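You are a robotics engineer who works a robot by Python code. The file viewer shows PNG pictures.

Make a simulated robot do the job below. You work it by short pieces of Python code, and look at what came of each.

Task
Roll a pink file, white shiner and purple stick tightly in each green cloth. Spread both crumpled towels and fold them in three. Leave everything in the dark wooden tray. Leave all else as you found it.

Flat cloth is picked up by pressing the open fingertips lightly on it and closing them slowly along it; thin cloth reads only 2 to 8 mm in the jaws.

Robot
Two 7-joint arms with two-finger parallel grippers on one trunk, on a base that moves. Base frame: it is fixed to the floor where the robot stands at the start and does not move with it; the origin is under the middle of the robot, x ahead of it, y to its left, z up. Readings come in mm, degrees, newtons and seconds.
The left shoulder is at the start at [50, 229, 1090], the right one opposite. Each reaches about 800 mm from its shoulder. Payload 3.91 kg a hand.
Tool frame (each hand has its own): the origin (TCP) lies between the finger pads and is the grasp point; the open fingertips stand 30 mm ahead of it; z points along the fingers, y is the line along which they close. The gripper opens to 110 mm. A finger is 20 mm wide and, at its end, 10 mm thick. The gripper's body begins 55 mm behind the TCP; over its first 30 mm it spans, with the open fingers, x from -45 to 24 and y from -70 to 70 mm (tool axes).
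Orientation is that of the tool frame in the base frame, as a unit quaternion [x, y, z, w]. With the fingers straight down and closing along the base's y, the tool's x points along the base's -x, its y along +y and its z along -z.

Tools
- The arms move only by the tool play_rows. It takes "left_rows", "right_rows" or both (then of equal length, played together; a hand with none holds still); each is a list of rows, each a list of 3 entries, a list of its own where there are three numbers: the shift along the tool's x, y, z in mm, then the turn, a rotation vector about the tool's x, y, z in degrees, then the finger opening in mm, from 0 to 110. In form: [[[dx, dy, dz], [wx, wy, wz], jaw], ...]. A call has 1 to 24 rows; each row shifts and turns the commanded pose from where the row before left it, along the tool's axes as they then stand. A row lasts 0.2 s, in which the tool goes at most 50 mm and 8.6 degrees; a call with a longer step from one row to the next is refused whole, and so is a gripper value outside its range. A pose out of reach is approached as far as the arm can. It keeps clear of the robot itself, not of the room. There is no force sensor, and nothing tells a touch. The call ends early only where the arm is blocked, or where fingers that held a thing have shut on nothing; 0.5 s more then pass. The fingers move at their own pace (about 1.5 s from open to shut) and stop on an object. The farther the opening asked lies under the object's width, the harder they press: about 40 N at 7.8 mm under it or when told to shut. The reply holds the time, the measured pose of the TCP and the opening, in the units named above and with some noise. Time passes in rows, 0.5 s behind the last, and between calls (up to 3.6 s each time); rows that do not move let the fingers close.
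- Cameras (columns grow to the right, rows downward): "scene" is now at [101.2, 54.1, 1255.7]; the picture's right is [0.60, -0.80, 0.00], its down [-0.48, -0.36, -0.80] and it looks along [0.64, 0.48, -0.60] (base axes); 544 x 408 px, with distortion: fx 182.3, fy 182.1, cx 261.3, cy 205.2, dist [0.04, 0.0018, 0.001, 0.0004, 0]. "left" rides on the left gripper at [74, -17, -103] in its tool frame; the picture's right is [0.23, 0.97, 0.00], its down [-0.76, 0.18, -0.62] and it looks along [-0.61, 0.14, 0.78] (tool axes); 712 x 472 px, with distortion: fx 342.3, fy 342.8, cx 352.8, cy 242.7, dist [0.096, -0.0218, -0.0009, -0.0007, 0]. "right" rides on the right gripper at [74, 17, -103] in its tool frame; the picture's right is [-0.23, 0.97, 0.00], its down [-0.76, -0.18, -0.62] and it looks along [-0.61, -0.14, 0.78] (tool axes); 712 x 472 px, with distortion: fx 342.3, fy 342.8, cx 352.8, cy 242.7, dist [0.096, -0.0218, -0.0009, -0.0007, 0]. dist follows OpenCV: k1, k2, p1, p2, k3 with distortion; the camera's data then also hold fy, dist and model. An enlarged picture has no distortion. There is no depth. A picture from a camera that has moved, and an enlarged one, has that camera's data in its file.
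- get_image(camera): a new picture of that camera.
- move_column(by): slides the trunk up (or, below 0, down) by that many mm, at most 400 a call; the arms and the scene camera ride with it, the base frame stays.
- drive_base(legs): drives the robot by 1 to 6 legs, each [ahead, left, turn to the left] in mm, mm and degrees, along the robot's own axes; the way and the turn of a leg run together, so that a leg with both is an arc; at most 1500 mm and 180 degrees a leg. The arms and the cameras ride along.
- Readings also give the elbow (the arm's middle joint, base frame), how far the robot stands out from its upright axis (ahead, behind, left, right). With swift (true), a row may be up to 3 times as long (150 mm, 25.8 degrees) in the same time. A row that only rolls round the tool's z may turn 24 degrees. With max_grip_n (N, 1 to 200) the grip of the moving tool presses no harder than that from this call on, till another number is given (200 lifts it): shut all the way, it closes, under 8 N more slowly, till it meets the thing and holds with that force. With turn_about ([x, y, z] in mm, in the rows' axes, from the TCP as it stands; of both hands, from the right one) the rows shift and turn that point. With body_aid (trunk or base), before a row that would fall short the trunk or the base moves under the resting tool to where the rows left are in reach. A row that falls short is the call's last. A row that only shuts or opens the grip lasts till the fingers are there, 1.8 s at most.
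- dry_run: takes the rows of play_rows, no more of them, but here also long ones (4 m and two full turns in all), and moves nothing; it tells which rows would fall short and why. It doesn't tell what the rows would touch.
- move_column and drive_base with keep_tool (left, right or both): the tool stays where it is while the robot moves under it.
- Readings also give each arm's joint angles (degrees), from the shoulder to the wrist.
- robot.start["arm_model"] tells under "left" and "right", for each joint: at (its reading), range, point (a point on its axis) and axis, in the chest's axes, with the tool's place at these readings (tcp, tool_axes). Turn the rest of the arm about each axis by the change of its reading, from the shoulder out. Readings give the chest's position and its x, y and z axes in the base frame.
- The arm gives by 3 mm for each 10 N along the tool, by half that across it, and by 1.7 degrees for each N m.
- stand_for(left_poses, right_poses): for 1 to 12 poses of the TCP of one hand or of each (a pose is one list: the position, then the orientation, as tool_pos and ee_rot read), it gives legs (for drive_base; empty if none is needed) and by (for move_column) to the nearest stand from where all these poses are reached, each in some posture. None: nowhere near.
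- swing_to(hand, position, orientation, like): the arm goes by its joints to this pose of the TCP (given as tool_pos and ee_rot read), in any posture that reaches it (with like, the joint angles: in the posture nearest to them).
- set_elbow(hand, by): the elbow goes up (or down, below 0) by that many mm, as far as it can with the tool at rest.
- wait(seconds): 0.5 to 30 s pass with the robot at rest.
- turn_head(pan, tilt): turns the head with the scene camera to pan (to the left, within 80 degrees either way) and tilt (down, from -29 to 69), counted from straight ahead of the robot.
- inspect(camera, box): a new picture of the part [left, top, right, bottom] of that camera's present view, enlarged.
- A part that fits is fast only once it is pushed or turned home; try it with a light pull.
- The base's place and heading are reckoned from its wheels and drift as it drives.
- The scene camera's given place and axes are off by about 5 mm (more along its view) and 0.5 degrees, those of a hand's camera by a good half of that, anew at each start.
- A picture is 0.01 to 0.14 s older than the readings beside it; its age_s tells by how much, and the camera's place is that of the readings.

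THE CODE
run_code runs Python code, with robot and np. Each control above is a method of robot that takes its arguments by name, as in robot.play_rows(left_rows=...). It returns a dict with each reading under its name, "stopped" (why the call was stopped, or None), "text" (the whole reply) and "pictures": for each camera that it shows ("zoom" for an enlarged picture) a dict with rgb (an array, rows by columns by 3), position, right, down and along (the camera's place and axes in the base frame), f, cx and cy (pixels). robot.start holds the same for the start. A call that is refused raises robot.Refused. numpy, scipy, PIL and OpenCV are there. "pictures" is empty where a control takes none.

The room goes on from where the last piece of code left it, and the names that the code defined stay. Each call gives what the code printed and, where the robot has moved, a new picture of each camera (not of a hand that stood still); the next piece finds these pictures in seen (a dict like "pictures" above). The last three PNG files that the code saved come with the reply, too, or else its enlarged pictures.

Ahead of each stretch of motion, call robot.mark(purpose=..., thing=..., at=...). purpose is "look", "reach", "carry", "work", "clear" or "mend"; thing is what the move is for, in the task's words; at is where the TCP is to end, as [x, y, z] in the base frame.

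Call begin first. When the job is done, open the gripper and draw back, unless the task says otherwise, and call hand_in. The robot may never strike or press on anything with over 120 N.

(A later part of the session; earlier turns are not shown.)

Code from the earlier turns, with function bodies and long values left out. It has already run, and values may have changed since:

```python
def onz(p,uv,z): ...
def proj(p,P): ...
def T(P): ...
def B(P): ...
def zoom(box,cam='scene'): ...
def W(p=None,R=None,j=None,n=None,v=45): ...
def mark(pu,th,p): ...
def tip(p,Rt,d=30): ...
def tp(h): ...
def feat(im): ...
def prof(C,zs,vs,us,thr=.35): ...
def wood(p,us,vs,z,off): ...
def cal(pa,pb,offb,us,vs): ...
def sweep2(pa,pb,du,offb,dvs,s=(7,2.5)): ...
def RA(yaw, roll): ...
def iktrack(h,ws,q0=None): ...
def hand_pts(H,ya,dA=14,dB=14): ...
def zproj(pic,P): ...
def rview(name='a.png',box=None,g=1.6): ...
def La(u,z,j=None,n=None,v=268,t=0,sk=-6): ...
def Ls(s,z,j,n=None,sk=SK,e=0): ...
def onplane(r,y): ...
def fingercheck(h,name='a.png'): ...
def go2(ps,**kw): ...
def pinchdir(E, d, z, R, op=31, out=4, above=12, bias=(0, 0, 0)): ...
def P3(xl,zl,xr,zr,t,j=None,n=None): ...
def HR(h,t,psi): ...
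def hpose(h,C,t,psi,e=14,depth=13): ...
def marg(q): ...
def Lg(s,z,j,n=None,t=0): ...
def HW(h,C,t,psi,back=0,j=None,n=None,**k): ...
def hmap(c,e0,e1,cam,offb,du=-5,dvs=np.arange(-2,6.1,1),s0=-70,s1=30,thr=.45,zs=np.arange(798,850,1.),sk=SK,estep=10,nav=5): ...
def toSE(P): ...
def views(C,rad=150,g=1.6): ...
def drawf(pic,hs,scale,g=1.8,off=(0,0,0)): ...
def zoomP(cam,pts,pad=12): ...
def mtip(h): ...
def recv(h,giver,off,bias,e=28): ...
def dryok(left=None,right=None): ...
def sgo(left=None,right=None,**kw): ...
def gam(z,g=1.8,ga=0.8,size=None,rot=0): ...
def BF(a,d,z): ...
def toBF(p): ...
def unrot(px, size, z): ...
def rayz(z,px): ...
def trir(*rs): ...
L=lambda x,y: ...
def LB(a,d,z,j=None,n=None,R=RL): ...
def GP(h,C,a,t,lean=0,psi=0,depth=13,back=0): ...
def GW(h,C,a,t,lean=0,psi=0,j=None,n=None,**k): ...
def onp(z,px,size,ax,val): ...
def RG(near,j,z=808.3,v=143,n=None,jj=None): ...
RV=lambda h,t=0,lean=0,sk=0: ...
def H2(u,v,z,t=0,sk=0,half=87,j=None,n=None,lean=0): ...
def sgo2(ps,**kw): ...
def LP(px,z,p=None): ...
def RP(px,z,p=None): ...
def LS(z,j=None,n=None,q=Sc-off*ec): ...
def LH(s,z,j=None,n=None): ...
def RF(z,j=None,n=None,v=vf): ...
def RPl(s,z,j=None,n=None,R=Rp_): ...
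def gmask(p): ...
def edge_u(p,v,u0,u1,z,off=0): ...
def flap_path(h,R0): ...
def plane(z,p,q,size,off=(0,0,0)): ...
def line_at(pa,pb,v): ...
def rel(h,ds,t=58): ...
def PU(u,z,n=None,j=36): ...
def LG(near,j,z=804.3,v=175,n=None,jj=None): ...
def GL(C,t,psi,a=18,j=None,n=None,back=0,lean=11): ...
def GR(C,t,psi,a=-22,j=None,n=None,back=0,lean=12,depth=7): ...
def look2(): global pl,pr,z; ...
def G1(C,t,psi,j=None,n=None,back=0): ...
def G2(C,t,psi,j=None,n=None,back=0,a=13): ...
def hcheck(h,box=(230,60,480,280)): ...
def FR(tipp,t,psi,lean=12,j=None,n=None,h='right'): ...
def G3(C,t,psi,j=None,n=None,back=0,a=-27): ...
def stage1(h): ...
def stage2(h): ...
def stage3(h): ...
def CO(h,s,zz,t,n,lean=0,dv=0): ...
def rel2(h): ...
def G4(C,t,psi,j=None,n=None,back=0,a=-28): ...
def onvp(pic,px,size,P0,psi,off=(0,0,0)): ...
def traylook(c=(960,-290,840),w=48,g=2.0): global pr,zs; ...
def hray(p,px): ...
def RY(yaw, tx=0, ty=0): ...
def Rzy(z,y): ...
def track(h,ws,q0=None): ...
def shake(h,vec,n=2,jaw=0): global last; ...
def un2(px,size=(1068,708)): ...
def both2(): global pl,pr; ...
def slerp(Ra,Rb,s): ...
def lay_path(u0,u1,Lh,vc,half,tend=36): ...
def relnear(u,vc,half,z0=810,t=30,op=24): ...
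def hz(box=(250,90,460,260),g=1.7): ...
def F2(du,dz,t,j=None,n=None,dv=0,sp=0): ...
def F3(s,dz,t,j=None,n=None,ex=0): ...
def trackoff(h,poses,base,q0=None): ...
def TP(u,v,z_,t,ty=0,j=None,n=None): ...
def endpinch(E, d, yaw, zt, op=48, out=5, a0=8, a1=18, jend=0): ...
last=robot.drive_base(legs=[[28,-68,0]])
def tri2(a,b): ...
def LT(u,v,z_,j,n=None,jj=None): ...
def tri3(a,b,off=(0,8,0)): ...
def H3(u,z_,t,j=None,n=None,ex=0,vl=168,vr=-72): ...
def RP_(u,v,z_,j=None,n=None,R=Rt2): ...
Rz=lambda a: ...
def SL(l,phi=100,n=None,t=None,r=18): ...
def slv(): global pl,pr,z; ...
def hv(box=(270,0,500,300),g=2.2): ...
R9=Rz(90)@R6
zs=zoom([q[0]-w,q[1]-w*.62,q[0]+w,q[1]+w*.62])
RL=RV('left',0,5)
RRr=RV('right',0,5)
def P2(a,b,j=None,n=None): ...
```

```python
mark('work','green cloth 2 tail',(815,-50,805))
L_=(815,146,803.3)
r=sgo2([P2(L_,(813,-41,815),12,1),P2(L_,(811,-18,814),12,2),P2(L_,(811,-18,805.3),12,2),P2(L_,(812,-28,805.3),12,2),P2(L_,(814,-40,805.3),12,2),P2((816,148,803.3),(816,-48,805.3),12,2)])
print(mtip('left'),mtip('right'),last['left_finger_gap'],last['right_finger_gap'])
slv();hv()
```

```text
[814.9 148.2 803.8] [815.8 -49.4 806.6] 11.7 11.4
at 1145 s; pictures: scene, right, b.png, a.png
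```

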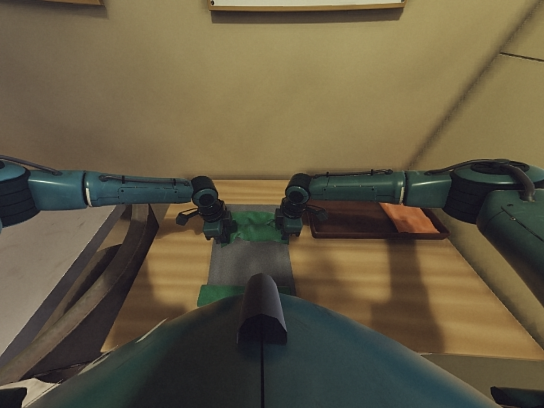

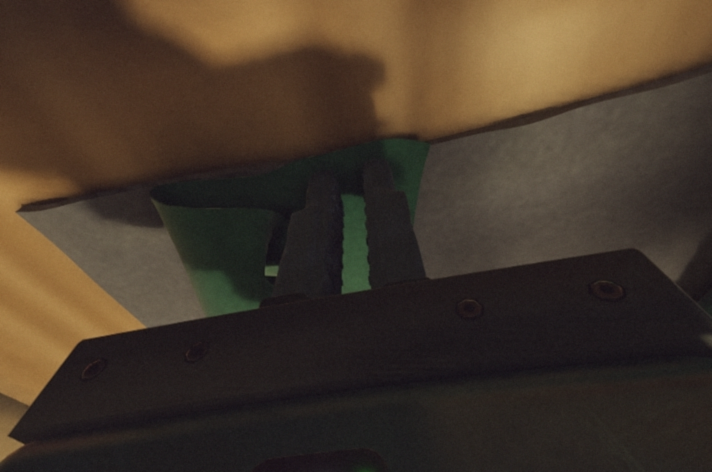

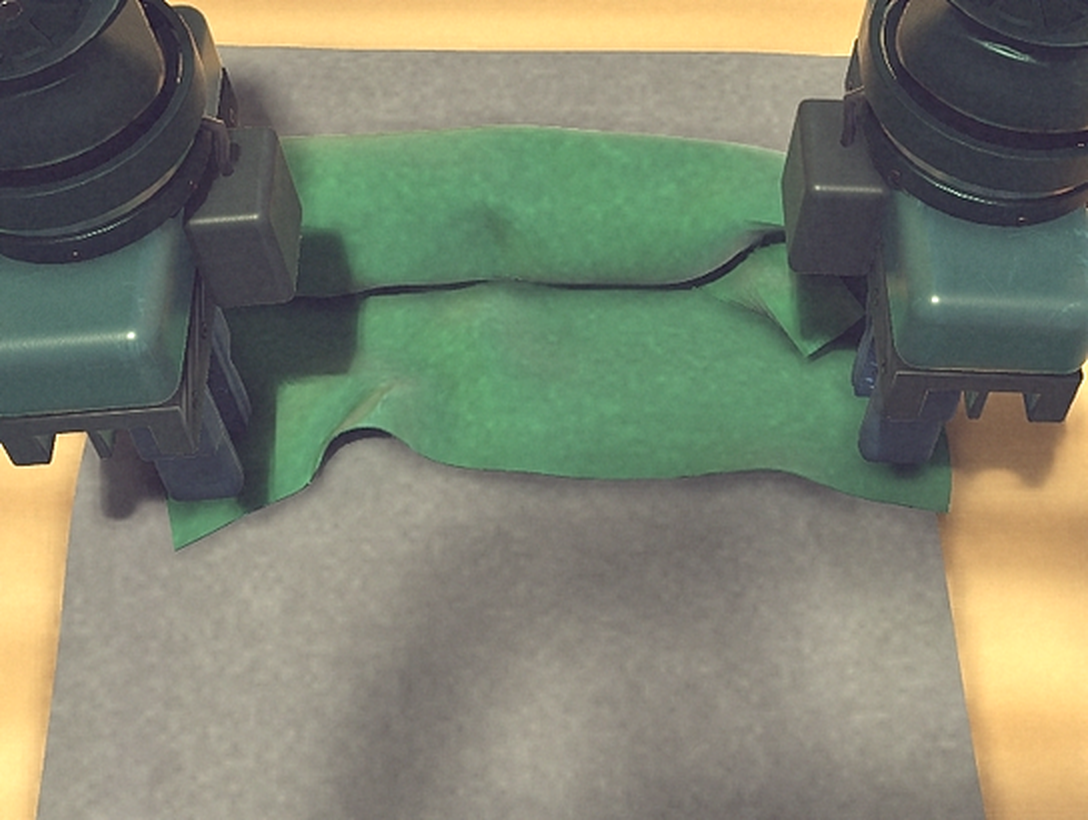

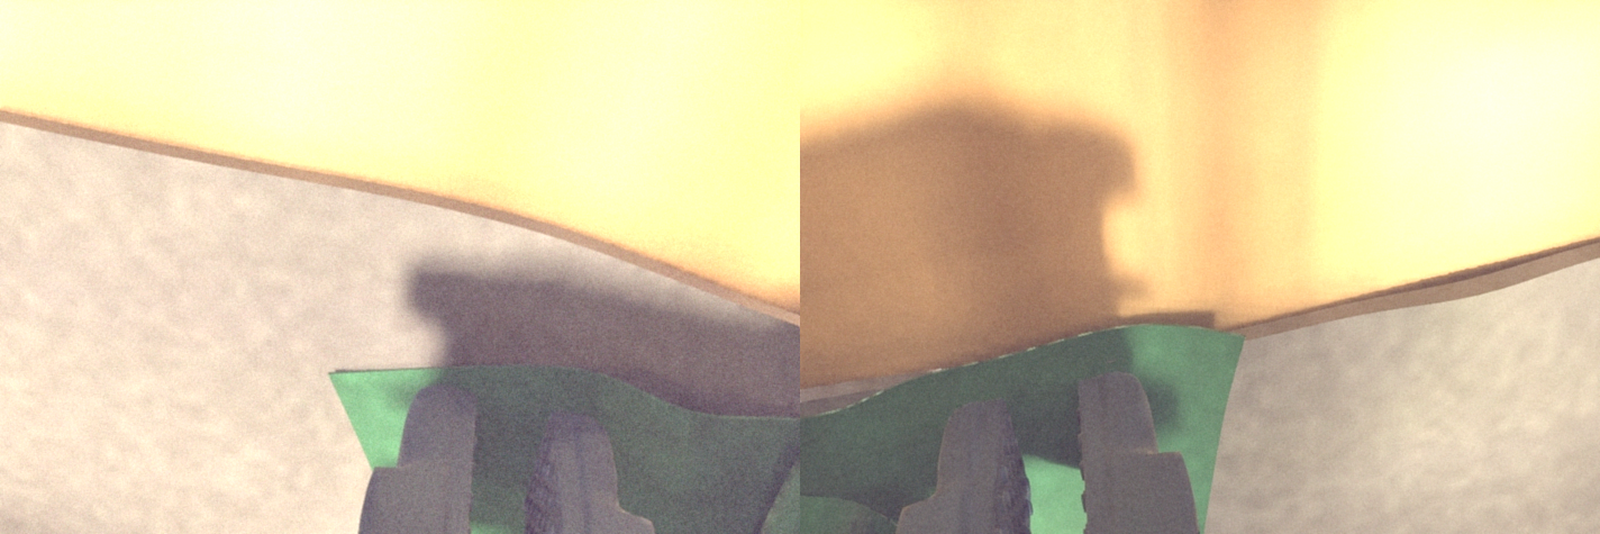

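```python
mark('work','green cloth 2 tail',(818,159,803))
R_=(816,-48,805.3)
RL=RV('left',0,5,-9)
r=sgo2([P2((818,159,803.3),R_,12,3)])
mark('clear','green cloth 2 tail',(760,10,890))
r=sgo2([P2((818,159,815),(816,-48,818),12,2)])
RL=RV('left',0,3)
r=sgo(left=[W(tip((835,185,860),RL),RL,24,n=2),W(tip((930,235,905),RL),RL,38,n=4)],
      right=[W(tip((790,-25,865),RRr),RRr,35,n=2),W(tip((690,40,890),R9),R9,75,n=4)],max_grip_n=15)
print(mtip('left'),mtip('right'),last['left_finger_gap'],last['right_finger_gap'])
ps=robot.get_image(camera='scene')['pictures']['scene']
q=proj(ps,[B((820,50,810))])[0];w=50
zs=zoom([q[0]-w,q[1]-w*.62,q[0]+w,q[1]+w*.62]);gam(zs,1.6,0.85,size=(1400,868)).save('b.png')
pr=robot.get_image(camera='right')['pictures']['right'];gam(pr,2.4,0.75,size=(1068,708)).save('a.png')
```

```text
[929.  235.4 905.1] [690.1  39.5 890.2] 37.7 74.6
at 1149 s; pictures: scene, right, left, b.png, a.png
```

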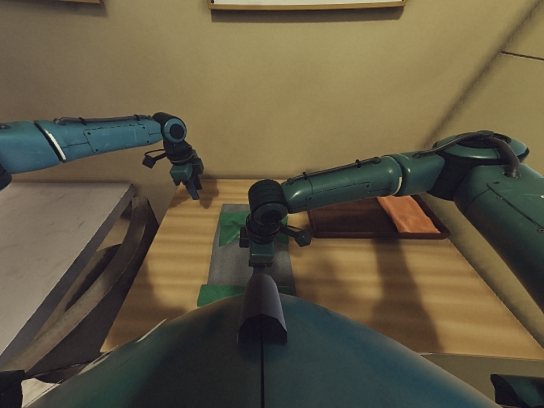

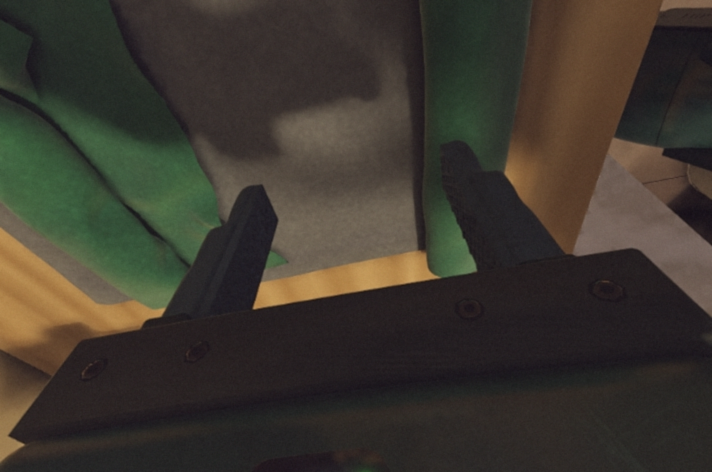

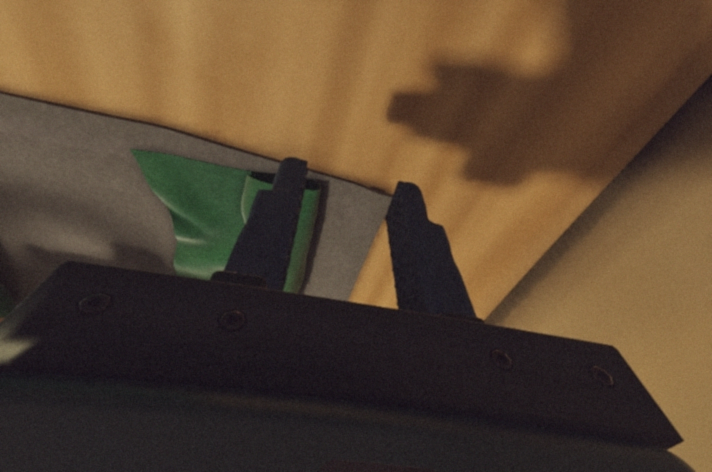

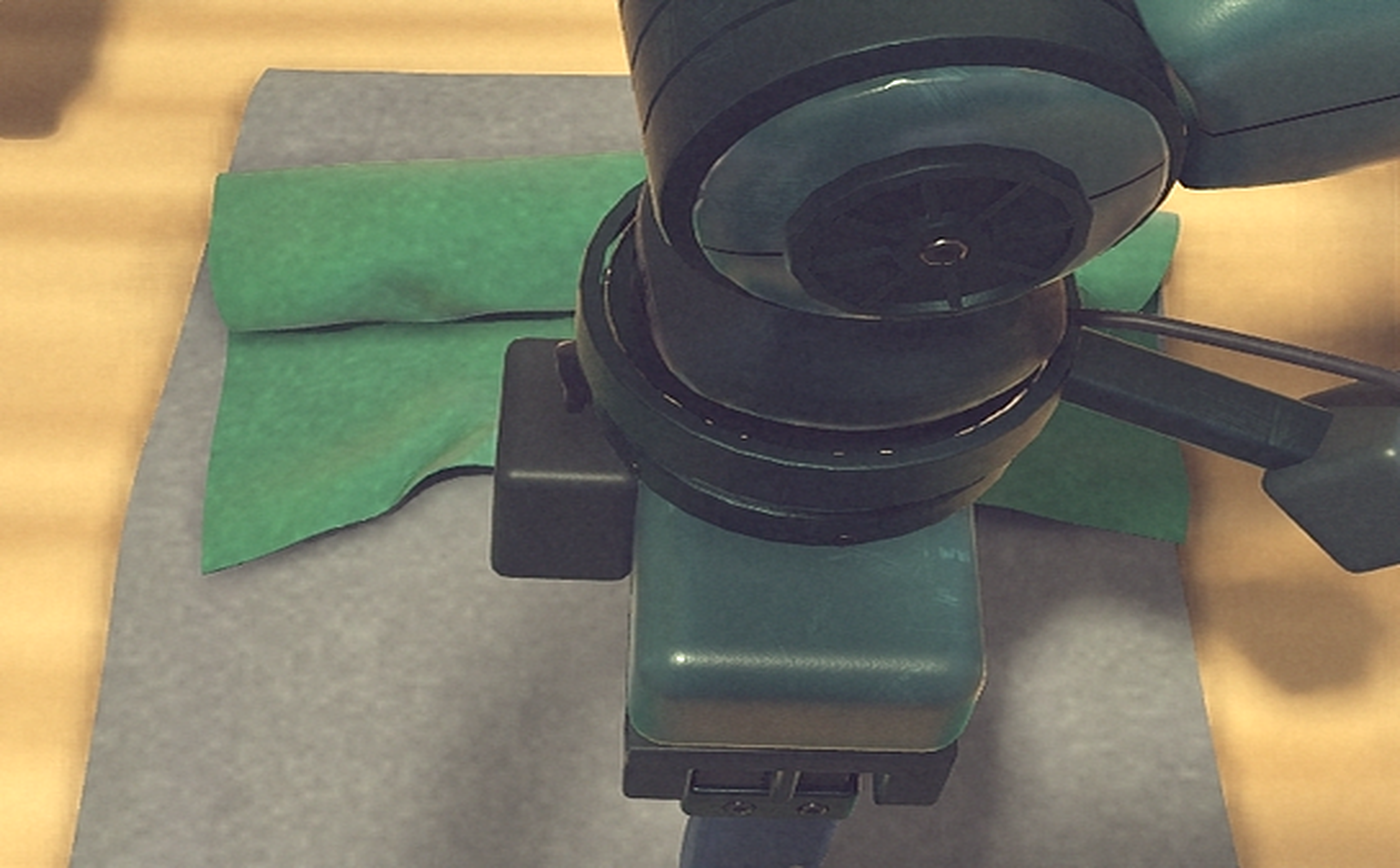

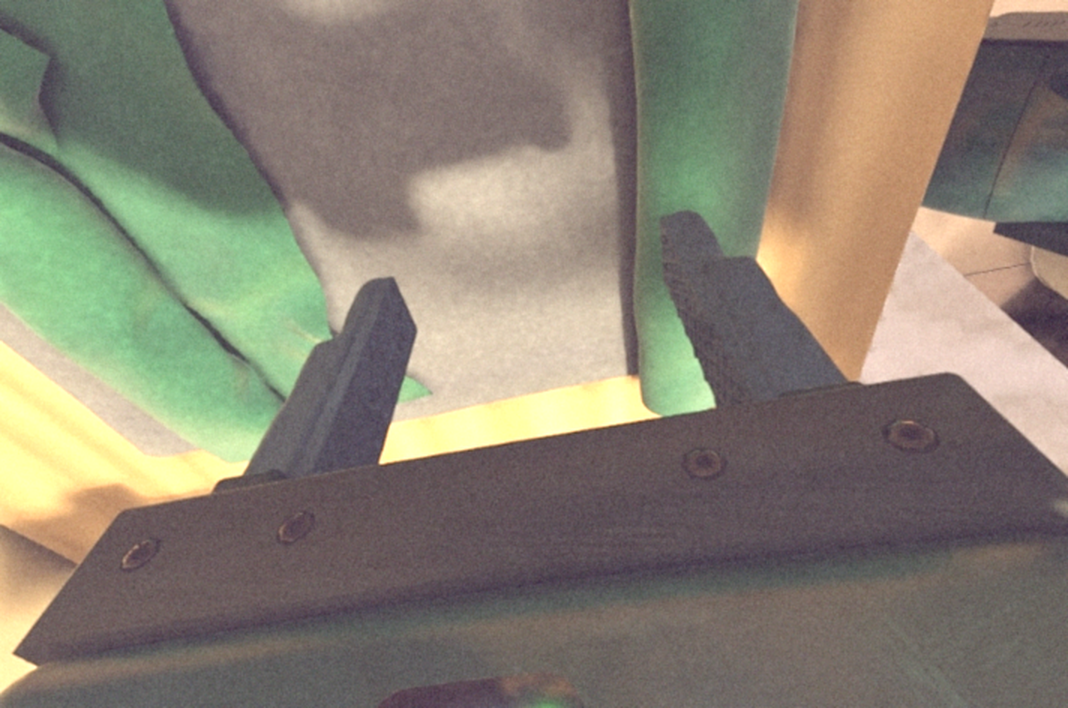

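```python
for px in[(632,20),(637,120),(637,220),(640,380),(797,20),(775,150),(757,250),(680,415)]:
    print(px,T(onz(pr,(px[0]/1.5,px[1]/1.5),820)))
print(last["right joints allow a turn about the tool's z of"],last['right_joint angles'])
for px in[(210,775),(240,650),(795,675)]: pass
q=proj(ps,[B((650,60,820))])[0];w=60
z2=zoom([q[0]-w,q[1]-w*.4,q[0]+w,q[1]+w*.4]);gam(z2,1.6,0.85,size=(1400,560)).save('b.png')
```

```text
(632, 20) [645.9   0.5 820. ]
(637, 120) [646.5  30.1 820. ]
(637, 220) [649.6  69.1 820. ]
(640, 380) [656.2 165.8 820. ]
(797, 20) [596.   13.9 820. ]
(775, 150) [597.9  54.  820. ]
(757, 250) [600.7  96.8 820. ]
(680, 415) [636.1 201.6 820. ]
[180.0, -180.0] [85.1, 18.0, -101.2, 116.0, 79.3, -74.9, 8.8]
at 1149 s; pictures: b.png
```

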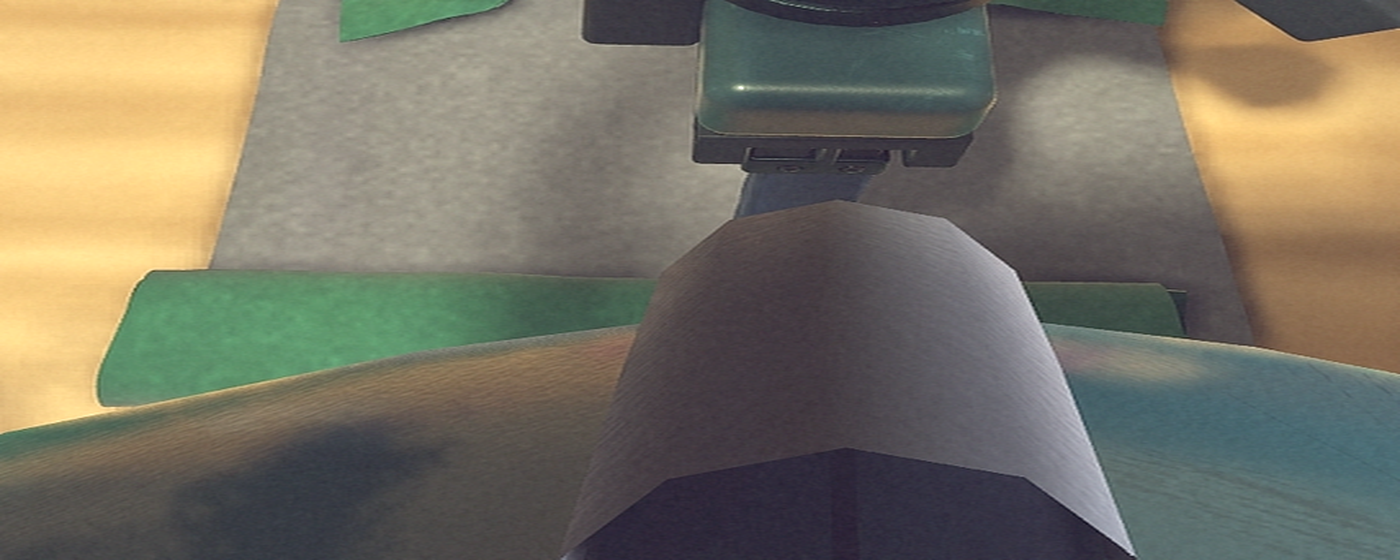

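```python
Rg=RY(90-3.5,0,0);Rt=RY(180,0,0)
print(dryok(right=[RP_(624,68,860,72,None,Rg),RP_(624,68,808,72,None,Rg),RP_(630,60,900,None,None,Rg),RP_(790,-90,910,None,None,RY(135,0,0)),RP_(958,-215,880,None,None,Rt),RP_(958,-192,812,None,None,Rt)]))
mark('reach','green cloth roll 1',(624,68,808))
r=sgo(right=[RP_(640,62,872,74,2,Rg),RP_(624,68,845,74,2,Rg)])
pr=robot.get_image(camera='right')['pictures']['right'];gam(pr,2.4,0.75,size=(1068,708)).save('a.png');print(mtip('right'))
```

```text
True
[624.2  66.9 844.9]
at 1150 s; pictures: scene, right, a.png
```

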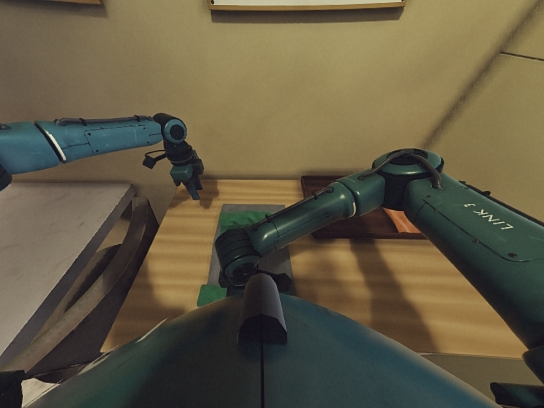

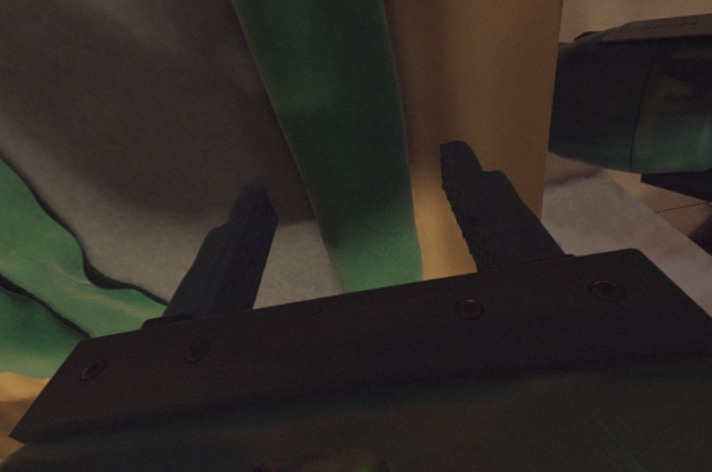

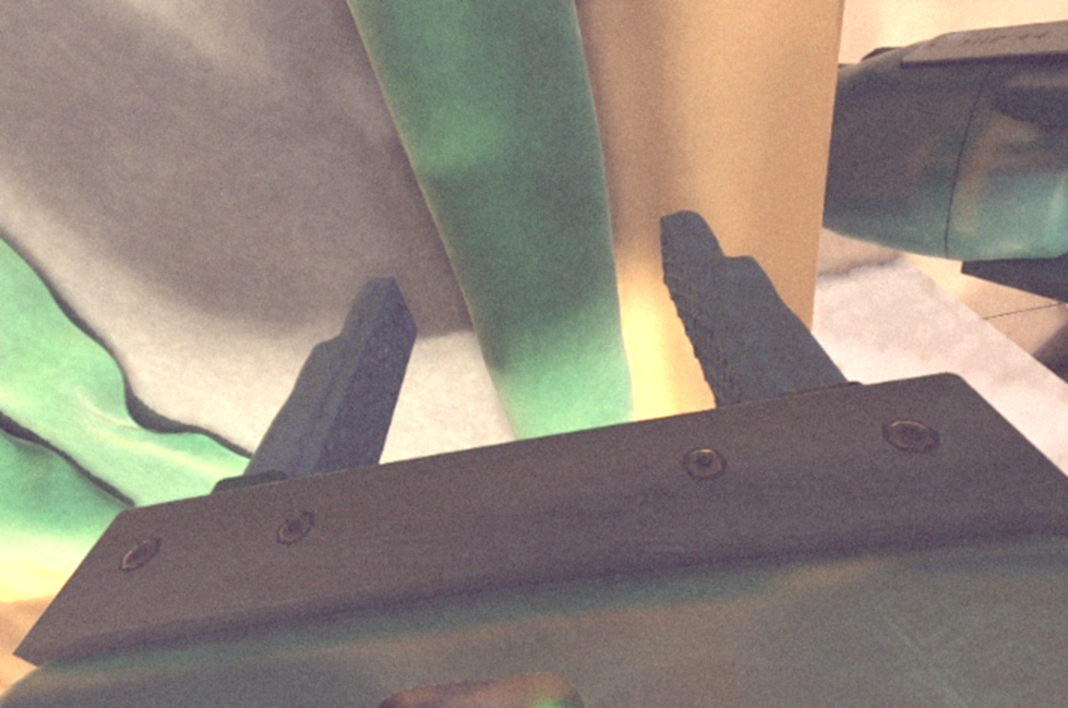

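```python
for px in[(355,15),(425,200),(470,320),(580,15),(608,200),(622,320)]:
    print(px,T(onz(pr,(px[0]/1.5,px[1]/1.5),820)))
r=sgo(right=[RP_(623,68,822,72,1,Rg),RP_(623,68,807.5,70,2,Rg)]+[RP_(623,68,807.5,j,1,Rg) for j in(64,58,53,48,44,40,36,32)]+[RP_(623,68,807.5,0,3,Rg),W(n=4)],max_grip_n=7)
pr=robot.get_image(camera='right')['pictures']['right'];gam(pr,2.4,0.75,size=(1068,708)).save('a.png');print(mtip('right'),last['right_finger_gap'])
```

```text
(355, 15) [648.2  -2.7 820. ]
(425, 200) [650.7  43.6 820. ]
(470, 320) [653.2  88.8 820. ]
(580, 15) [594.8  12.6 820. ]
(608, 200) [596.6  59.6 820. ]
(622, 320) [600.1 104.6 820. ]
[622.8  67.2 808.3] 37.2
at 1155 s; pictures: scene, right, a.png
```

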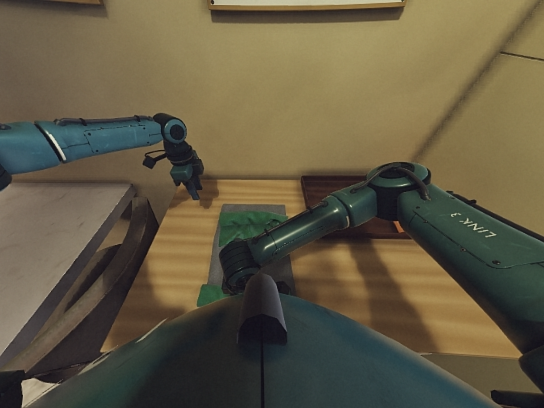

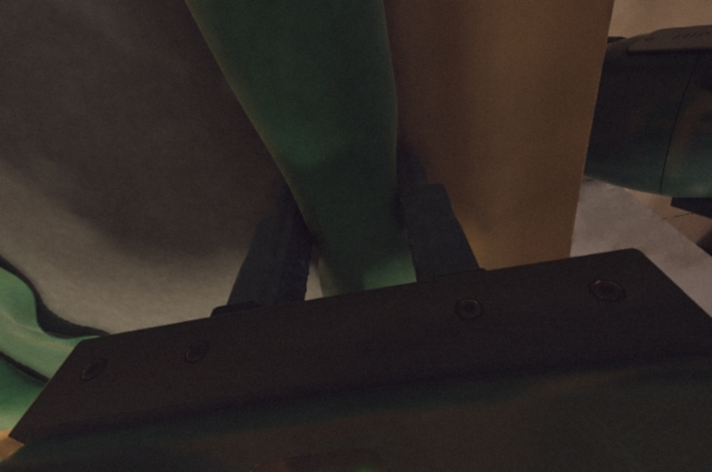

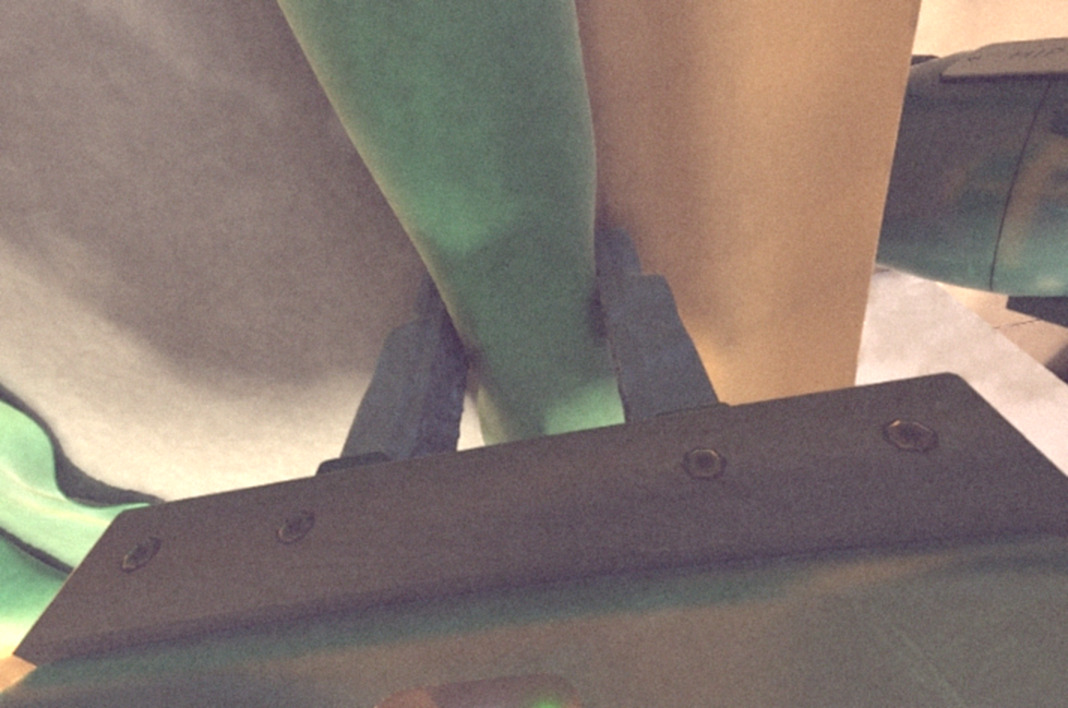

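```python
mark('carry','green cloth roll 1',(958,-192,812))
r=sgo(right=[RP_(623,68,820,None,2,Rg),RP_(635,62,855,None,2,Rg),RP_(690,30,900,None,3,RY(95,0,0))])
print(mtip('right'),last['right_finger_gap'])
z=views((690,30,880),rad=190)
```

```text
STOPPED stopped in row 6 (right hand): the held thing left the tool; the commanded pose is now the measured one
[662.3  45.8 878. ] 23.9
at 1158 s; pictures: scene, right, b.png, a.png
```

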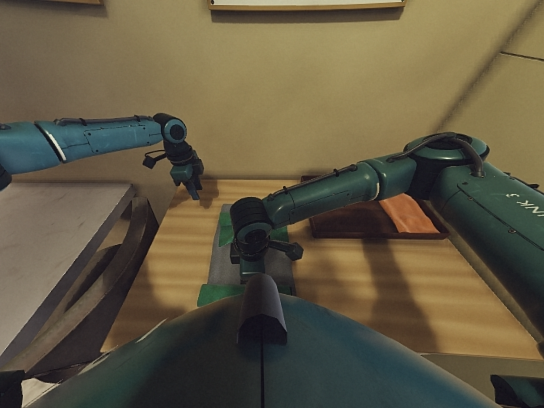

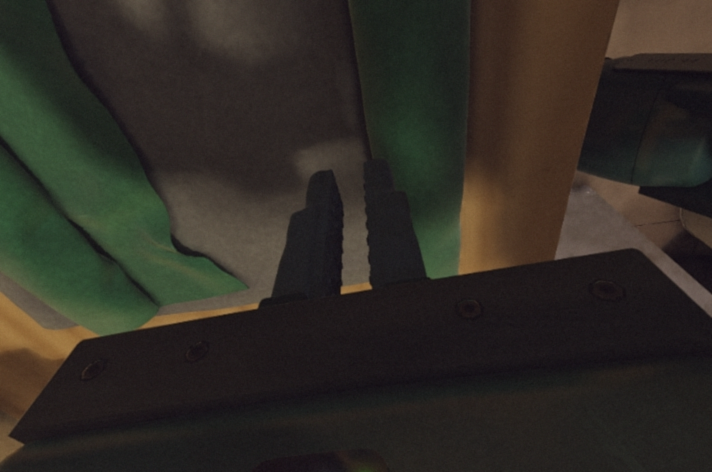

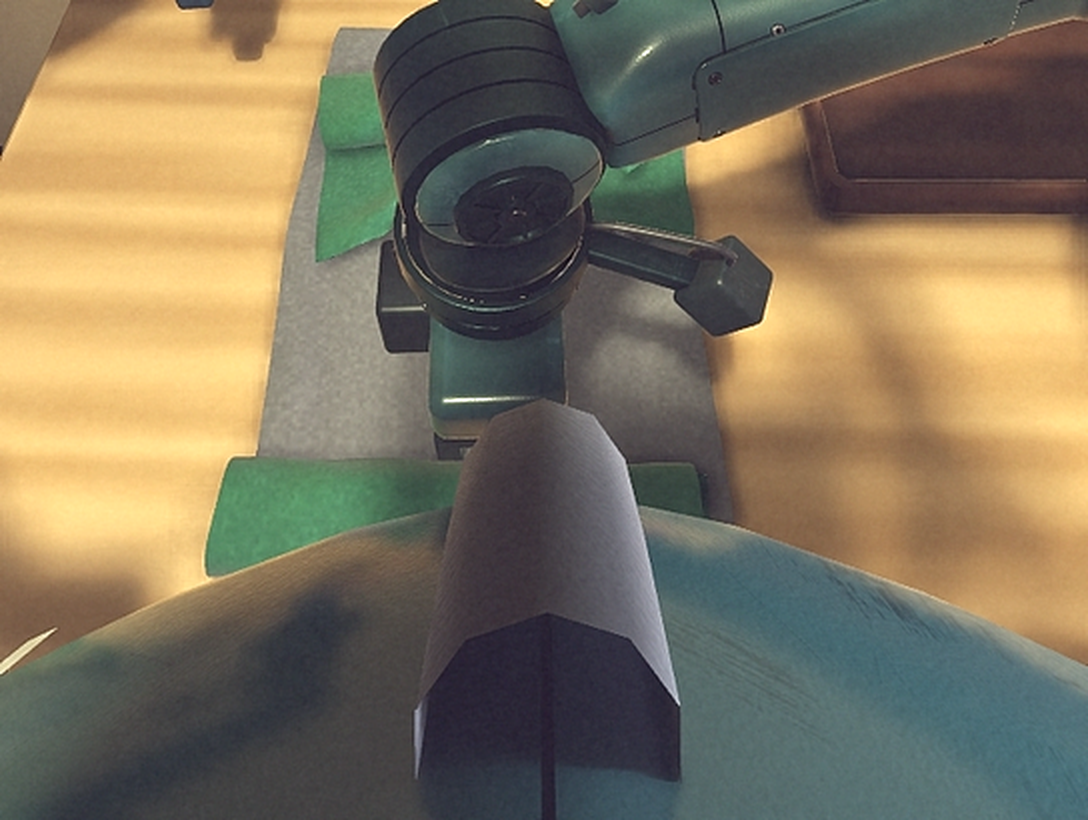

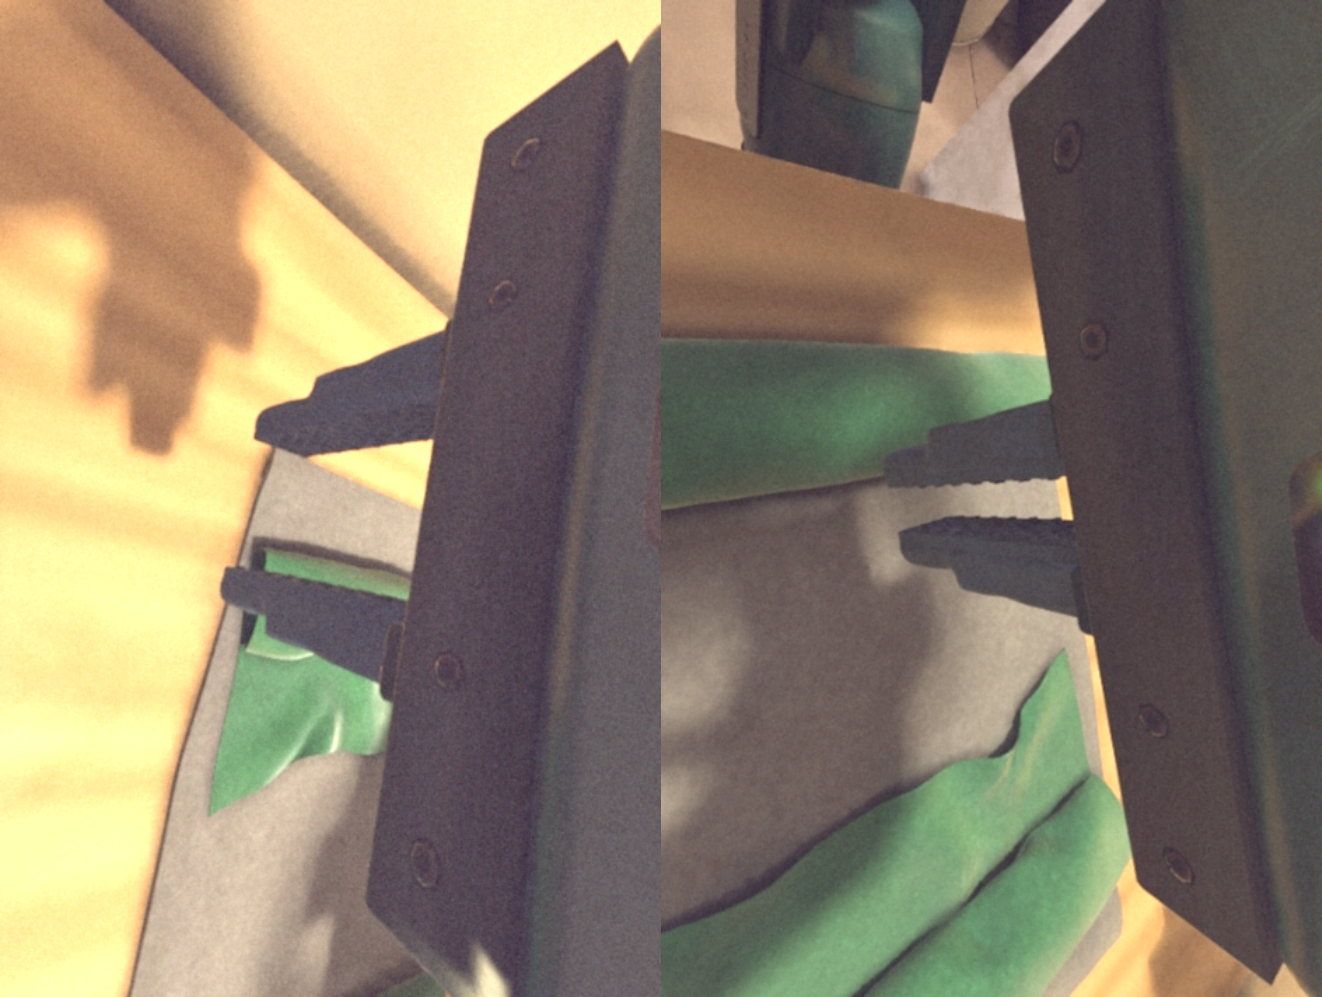

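```python
pr=robot.get_image(camera='right')['pictures']['right'];gam(pr,2.6,0.75,size=(1068,708)).save('a.png')
for px in[(352,10),(360,90),(368,150),(471,10),(467,130),(459,260)]:
    print(px,T(onz(pr,px,817)))
zz=zoom([330,0,530,160],'right');gam(zz,3.0,0.75,size=(1000,800)).save('b.png')
```

```text
(352, 10) [650.7 -10.1 817. ]
(360, 90) [653.7  23.3 817. ]
(368, 150) [655.5  56.2 817. ]
(471, 10) [598.    1.9 817. ]
(467, 130) [599.1  56.9 817. ]
(459, 260) [605.1 155.4 817. ]
at 1158 s; pictures: a.png, b.png
```

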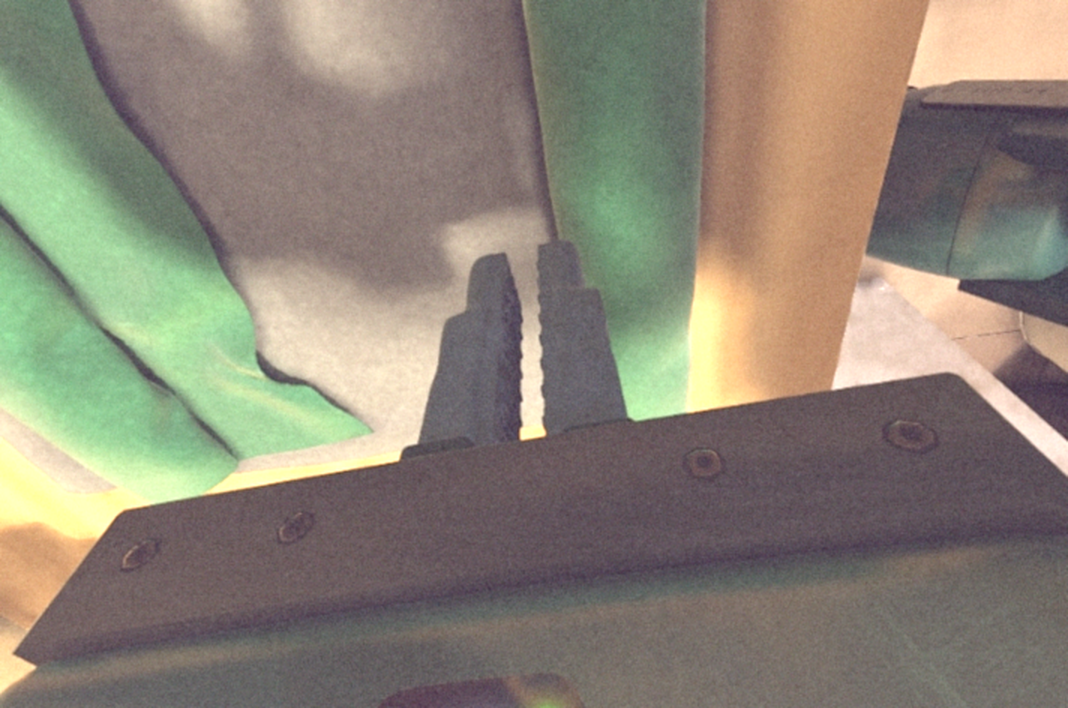

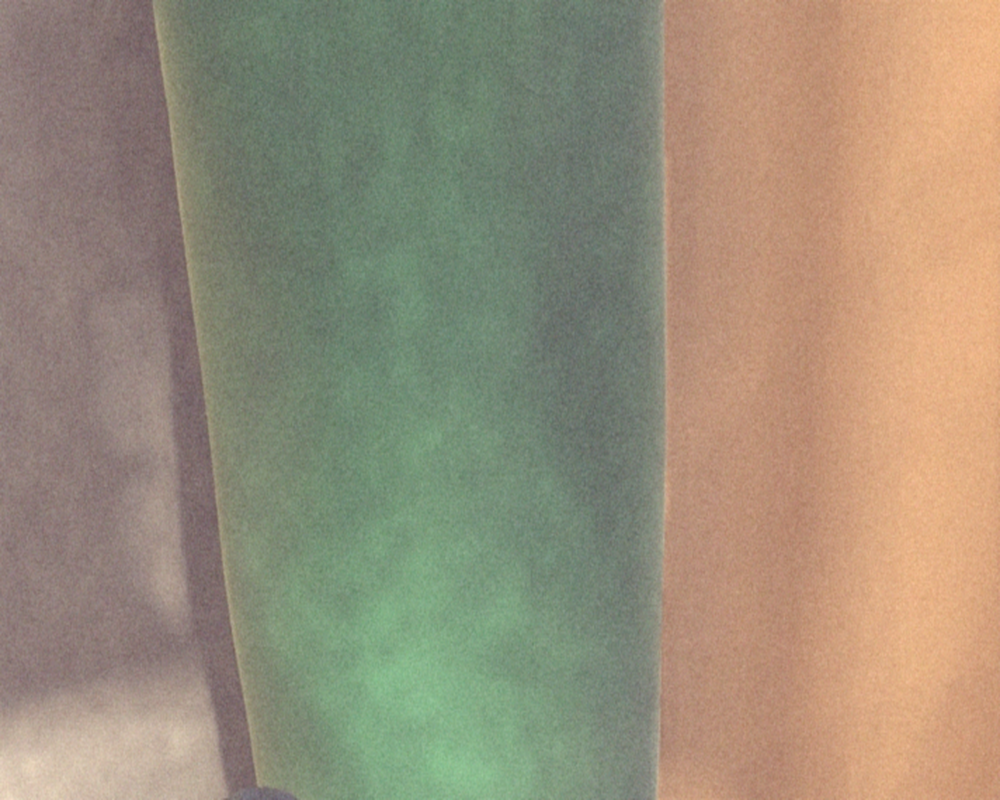

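```python
Rg=RY(90-3.5,3,0)
mark('mend','green cloth roll 1',(630,68,805))
r=sgo(right=[RP_(645,58,872,45,2,Rg),RP_(630,68,855,74,3,Rg),RP_(628,68,840,74,2,Rg)],max_grip_n=30)
r=sgo(right=[RP_(628,68,818,74,1,Rg),RP_(628,68,804.7,72,2,Rg)]+[RP_(628+(66-j)*0.08,68,804.5,j,1,Rg) for j in(66,61,56,52,48,44,40,36,32)]+[RP_(631,68,804.5,0,3,Rg),W(n=4)],max_grip_n=9)
pr=robot.get_image(camera='right')['pictures']['right'];gam(pr,2.4,0.75,size=(1068,708)).save('a.png');print(mtip('right'),last['right_finger_gap'])
```

```text
[631.3  68.  805.4] 27.8
at 1171 s; pictures: scene, right, a.png
```

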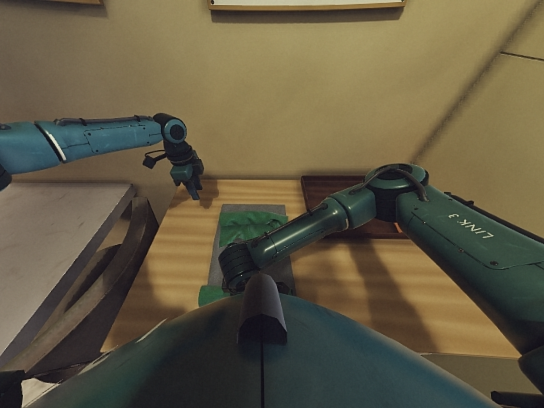

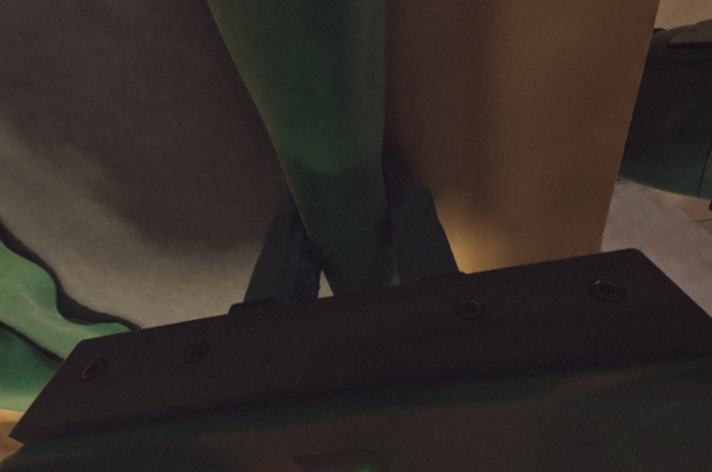

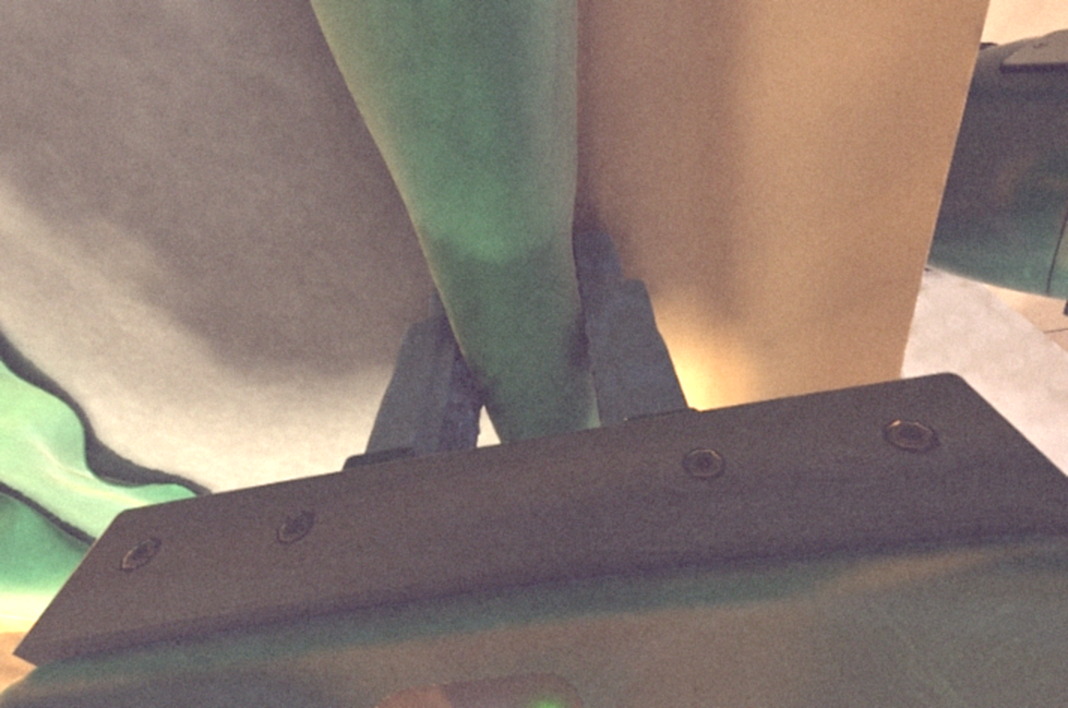

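```python
mark('carry','green cloth roll 1',(958,-192,812))
r=sgo(right=[RP_(631,68,815,None,2,Rg),RP_(634,67,835,None,2,Rg),RP_(642,63,858,None,2,Rg)])
print(mtip('right'),last['right_finger_gap'])
z=views((660,60,850),rad=190)
```

```text
[642.1  62.6 858.5] 27.6
at 1173 s; pictures: scene, right, b.png, a.png
```

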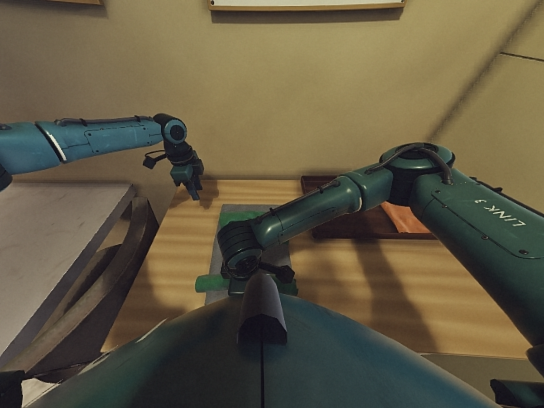

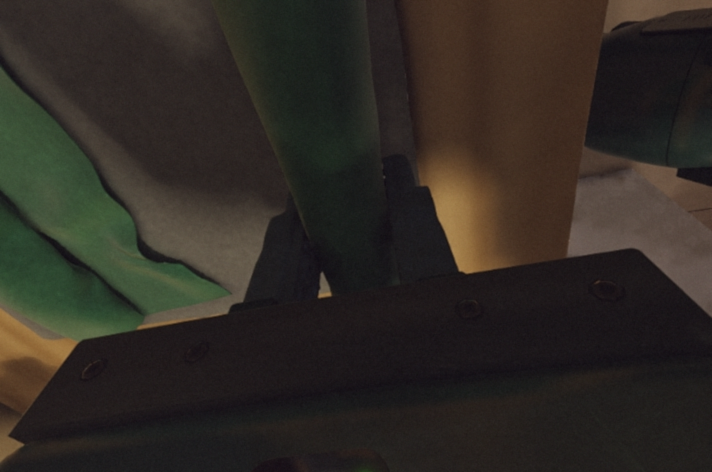

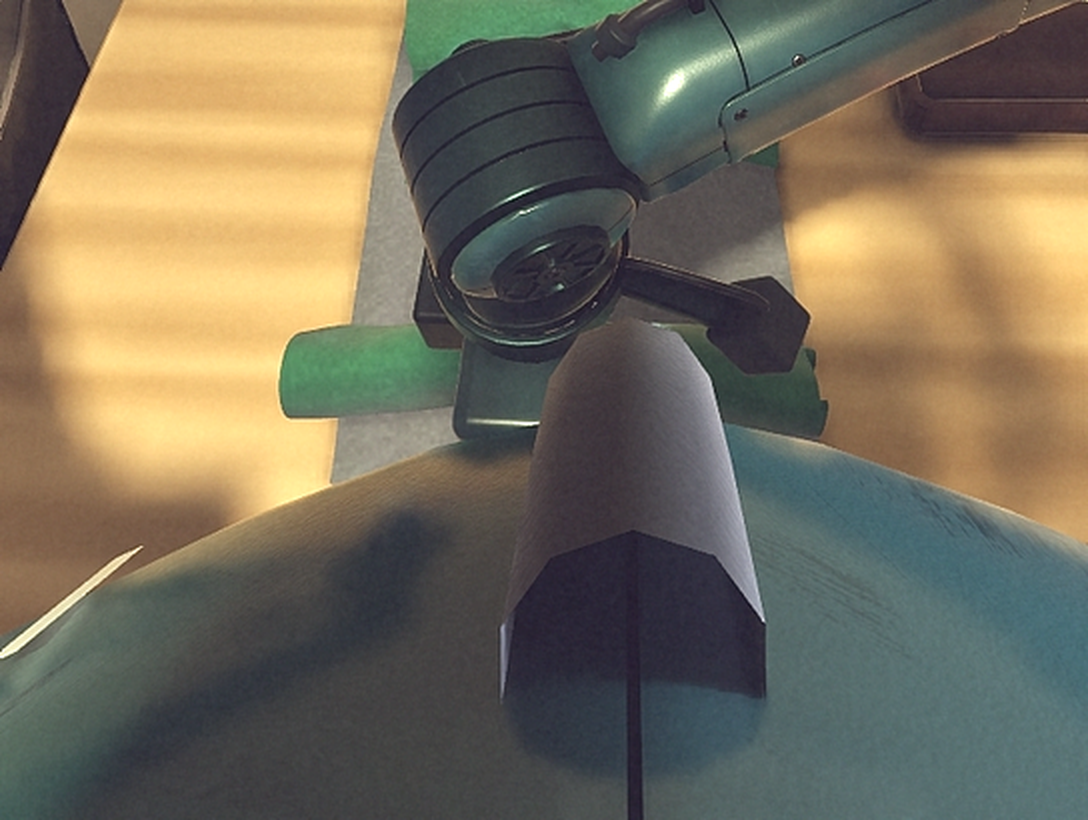

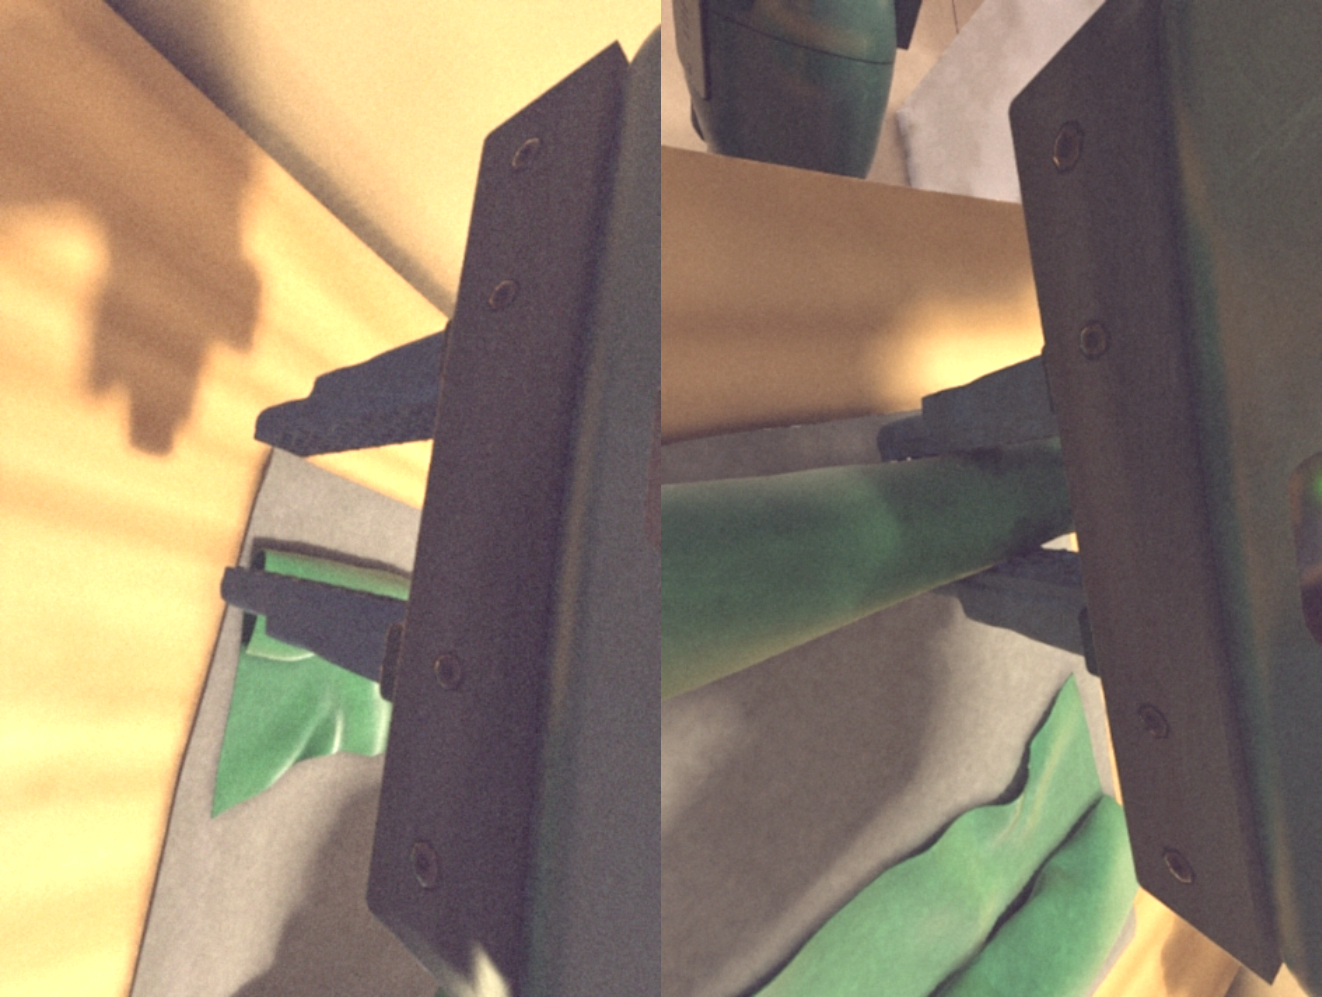

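```python
print(T(onz(seen['right'],(400,10),805)),T(onz(seen['right'],(414,140),805)))
Rt=Rz(93.5)@RY(86.5,0,0)
r=sgo(right=[RP_(700,25,898,None,3,RY(100,2,0)),RP_(820,-90,912,None,6,RY(142,0,0)),RP_(935,-195,900,None,5,RY(175,0,0)),RP_(955,-218,880,None,2,Rt)])
print(mtip('right'),last['right_finger_gap'])
traylook((930,-215,850),36)
```

```text
[608.7  13.1 805. ] [612.7  71.5 805. ]
[ 954.8 -218.   880.4] 27.6
at 1177 s; pictures: scene, right, b.png, a.png
```

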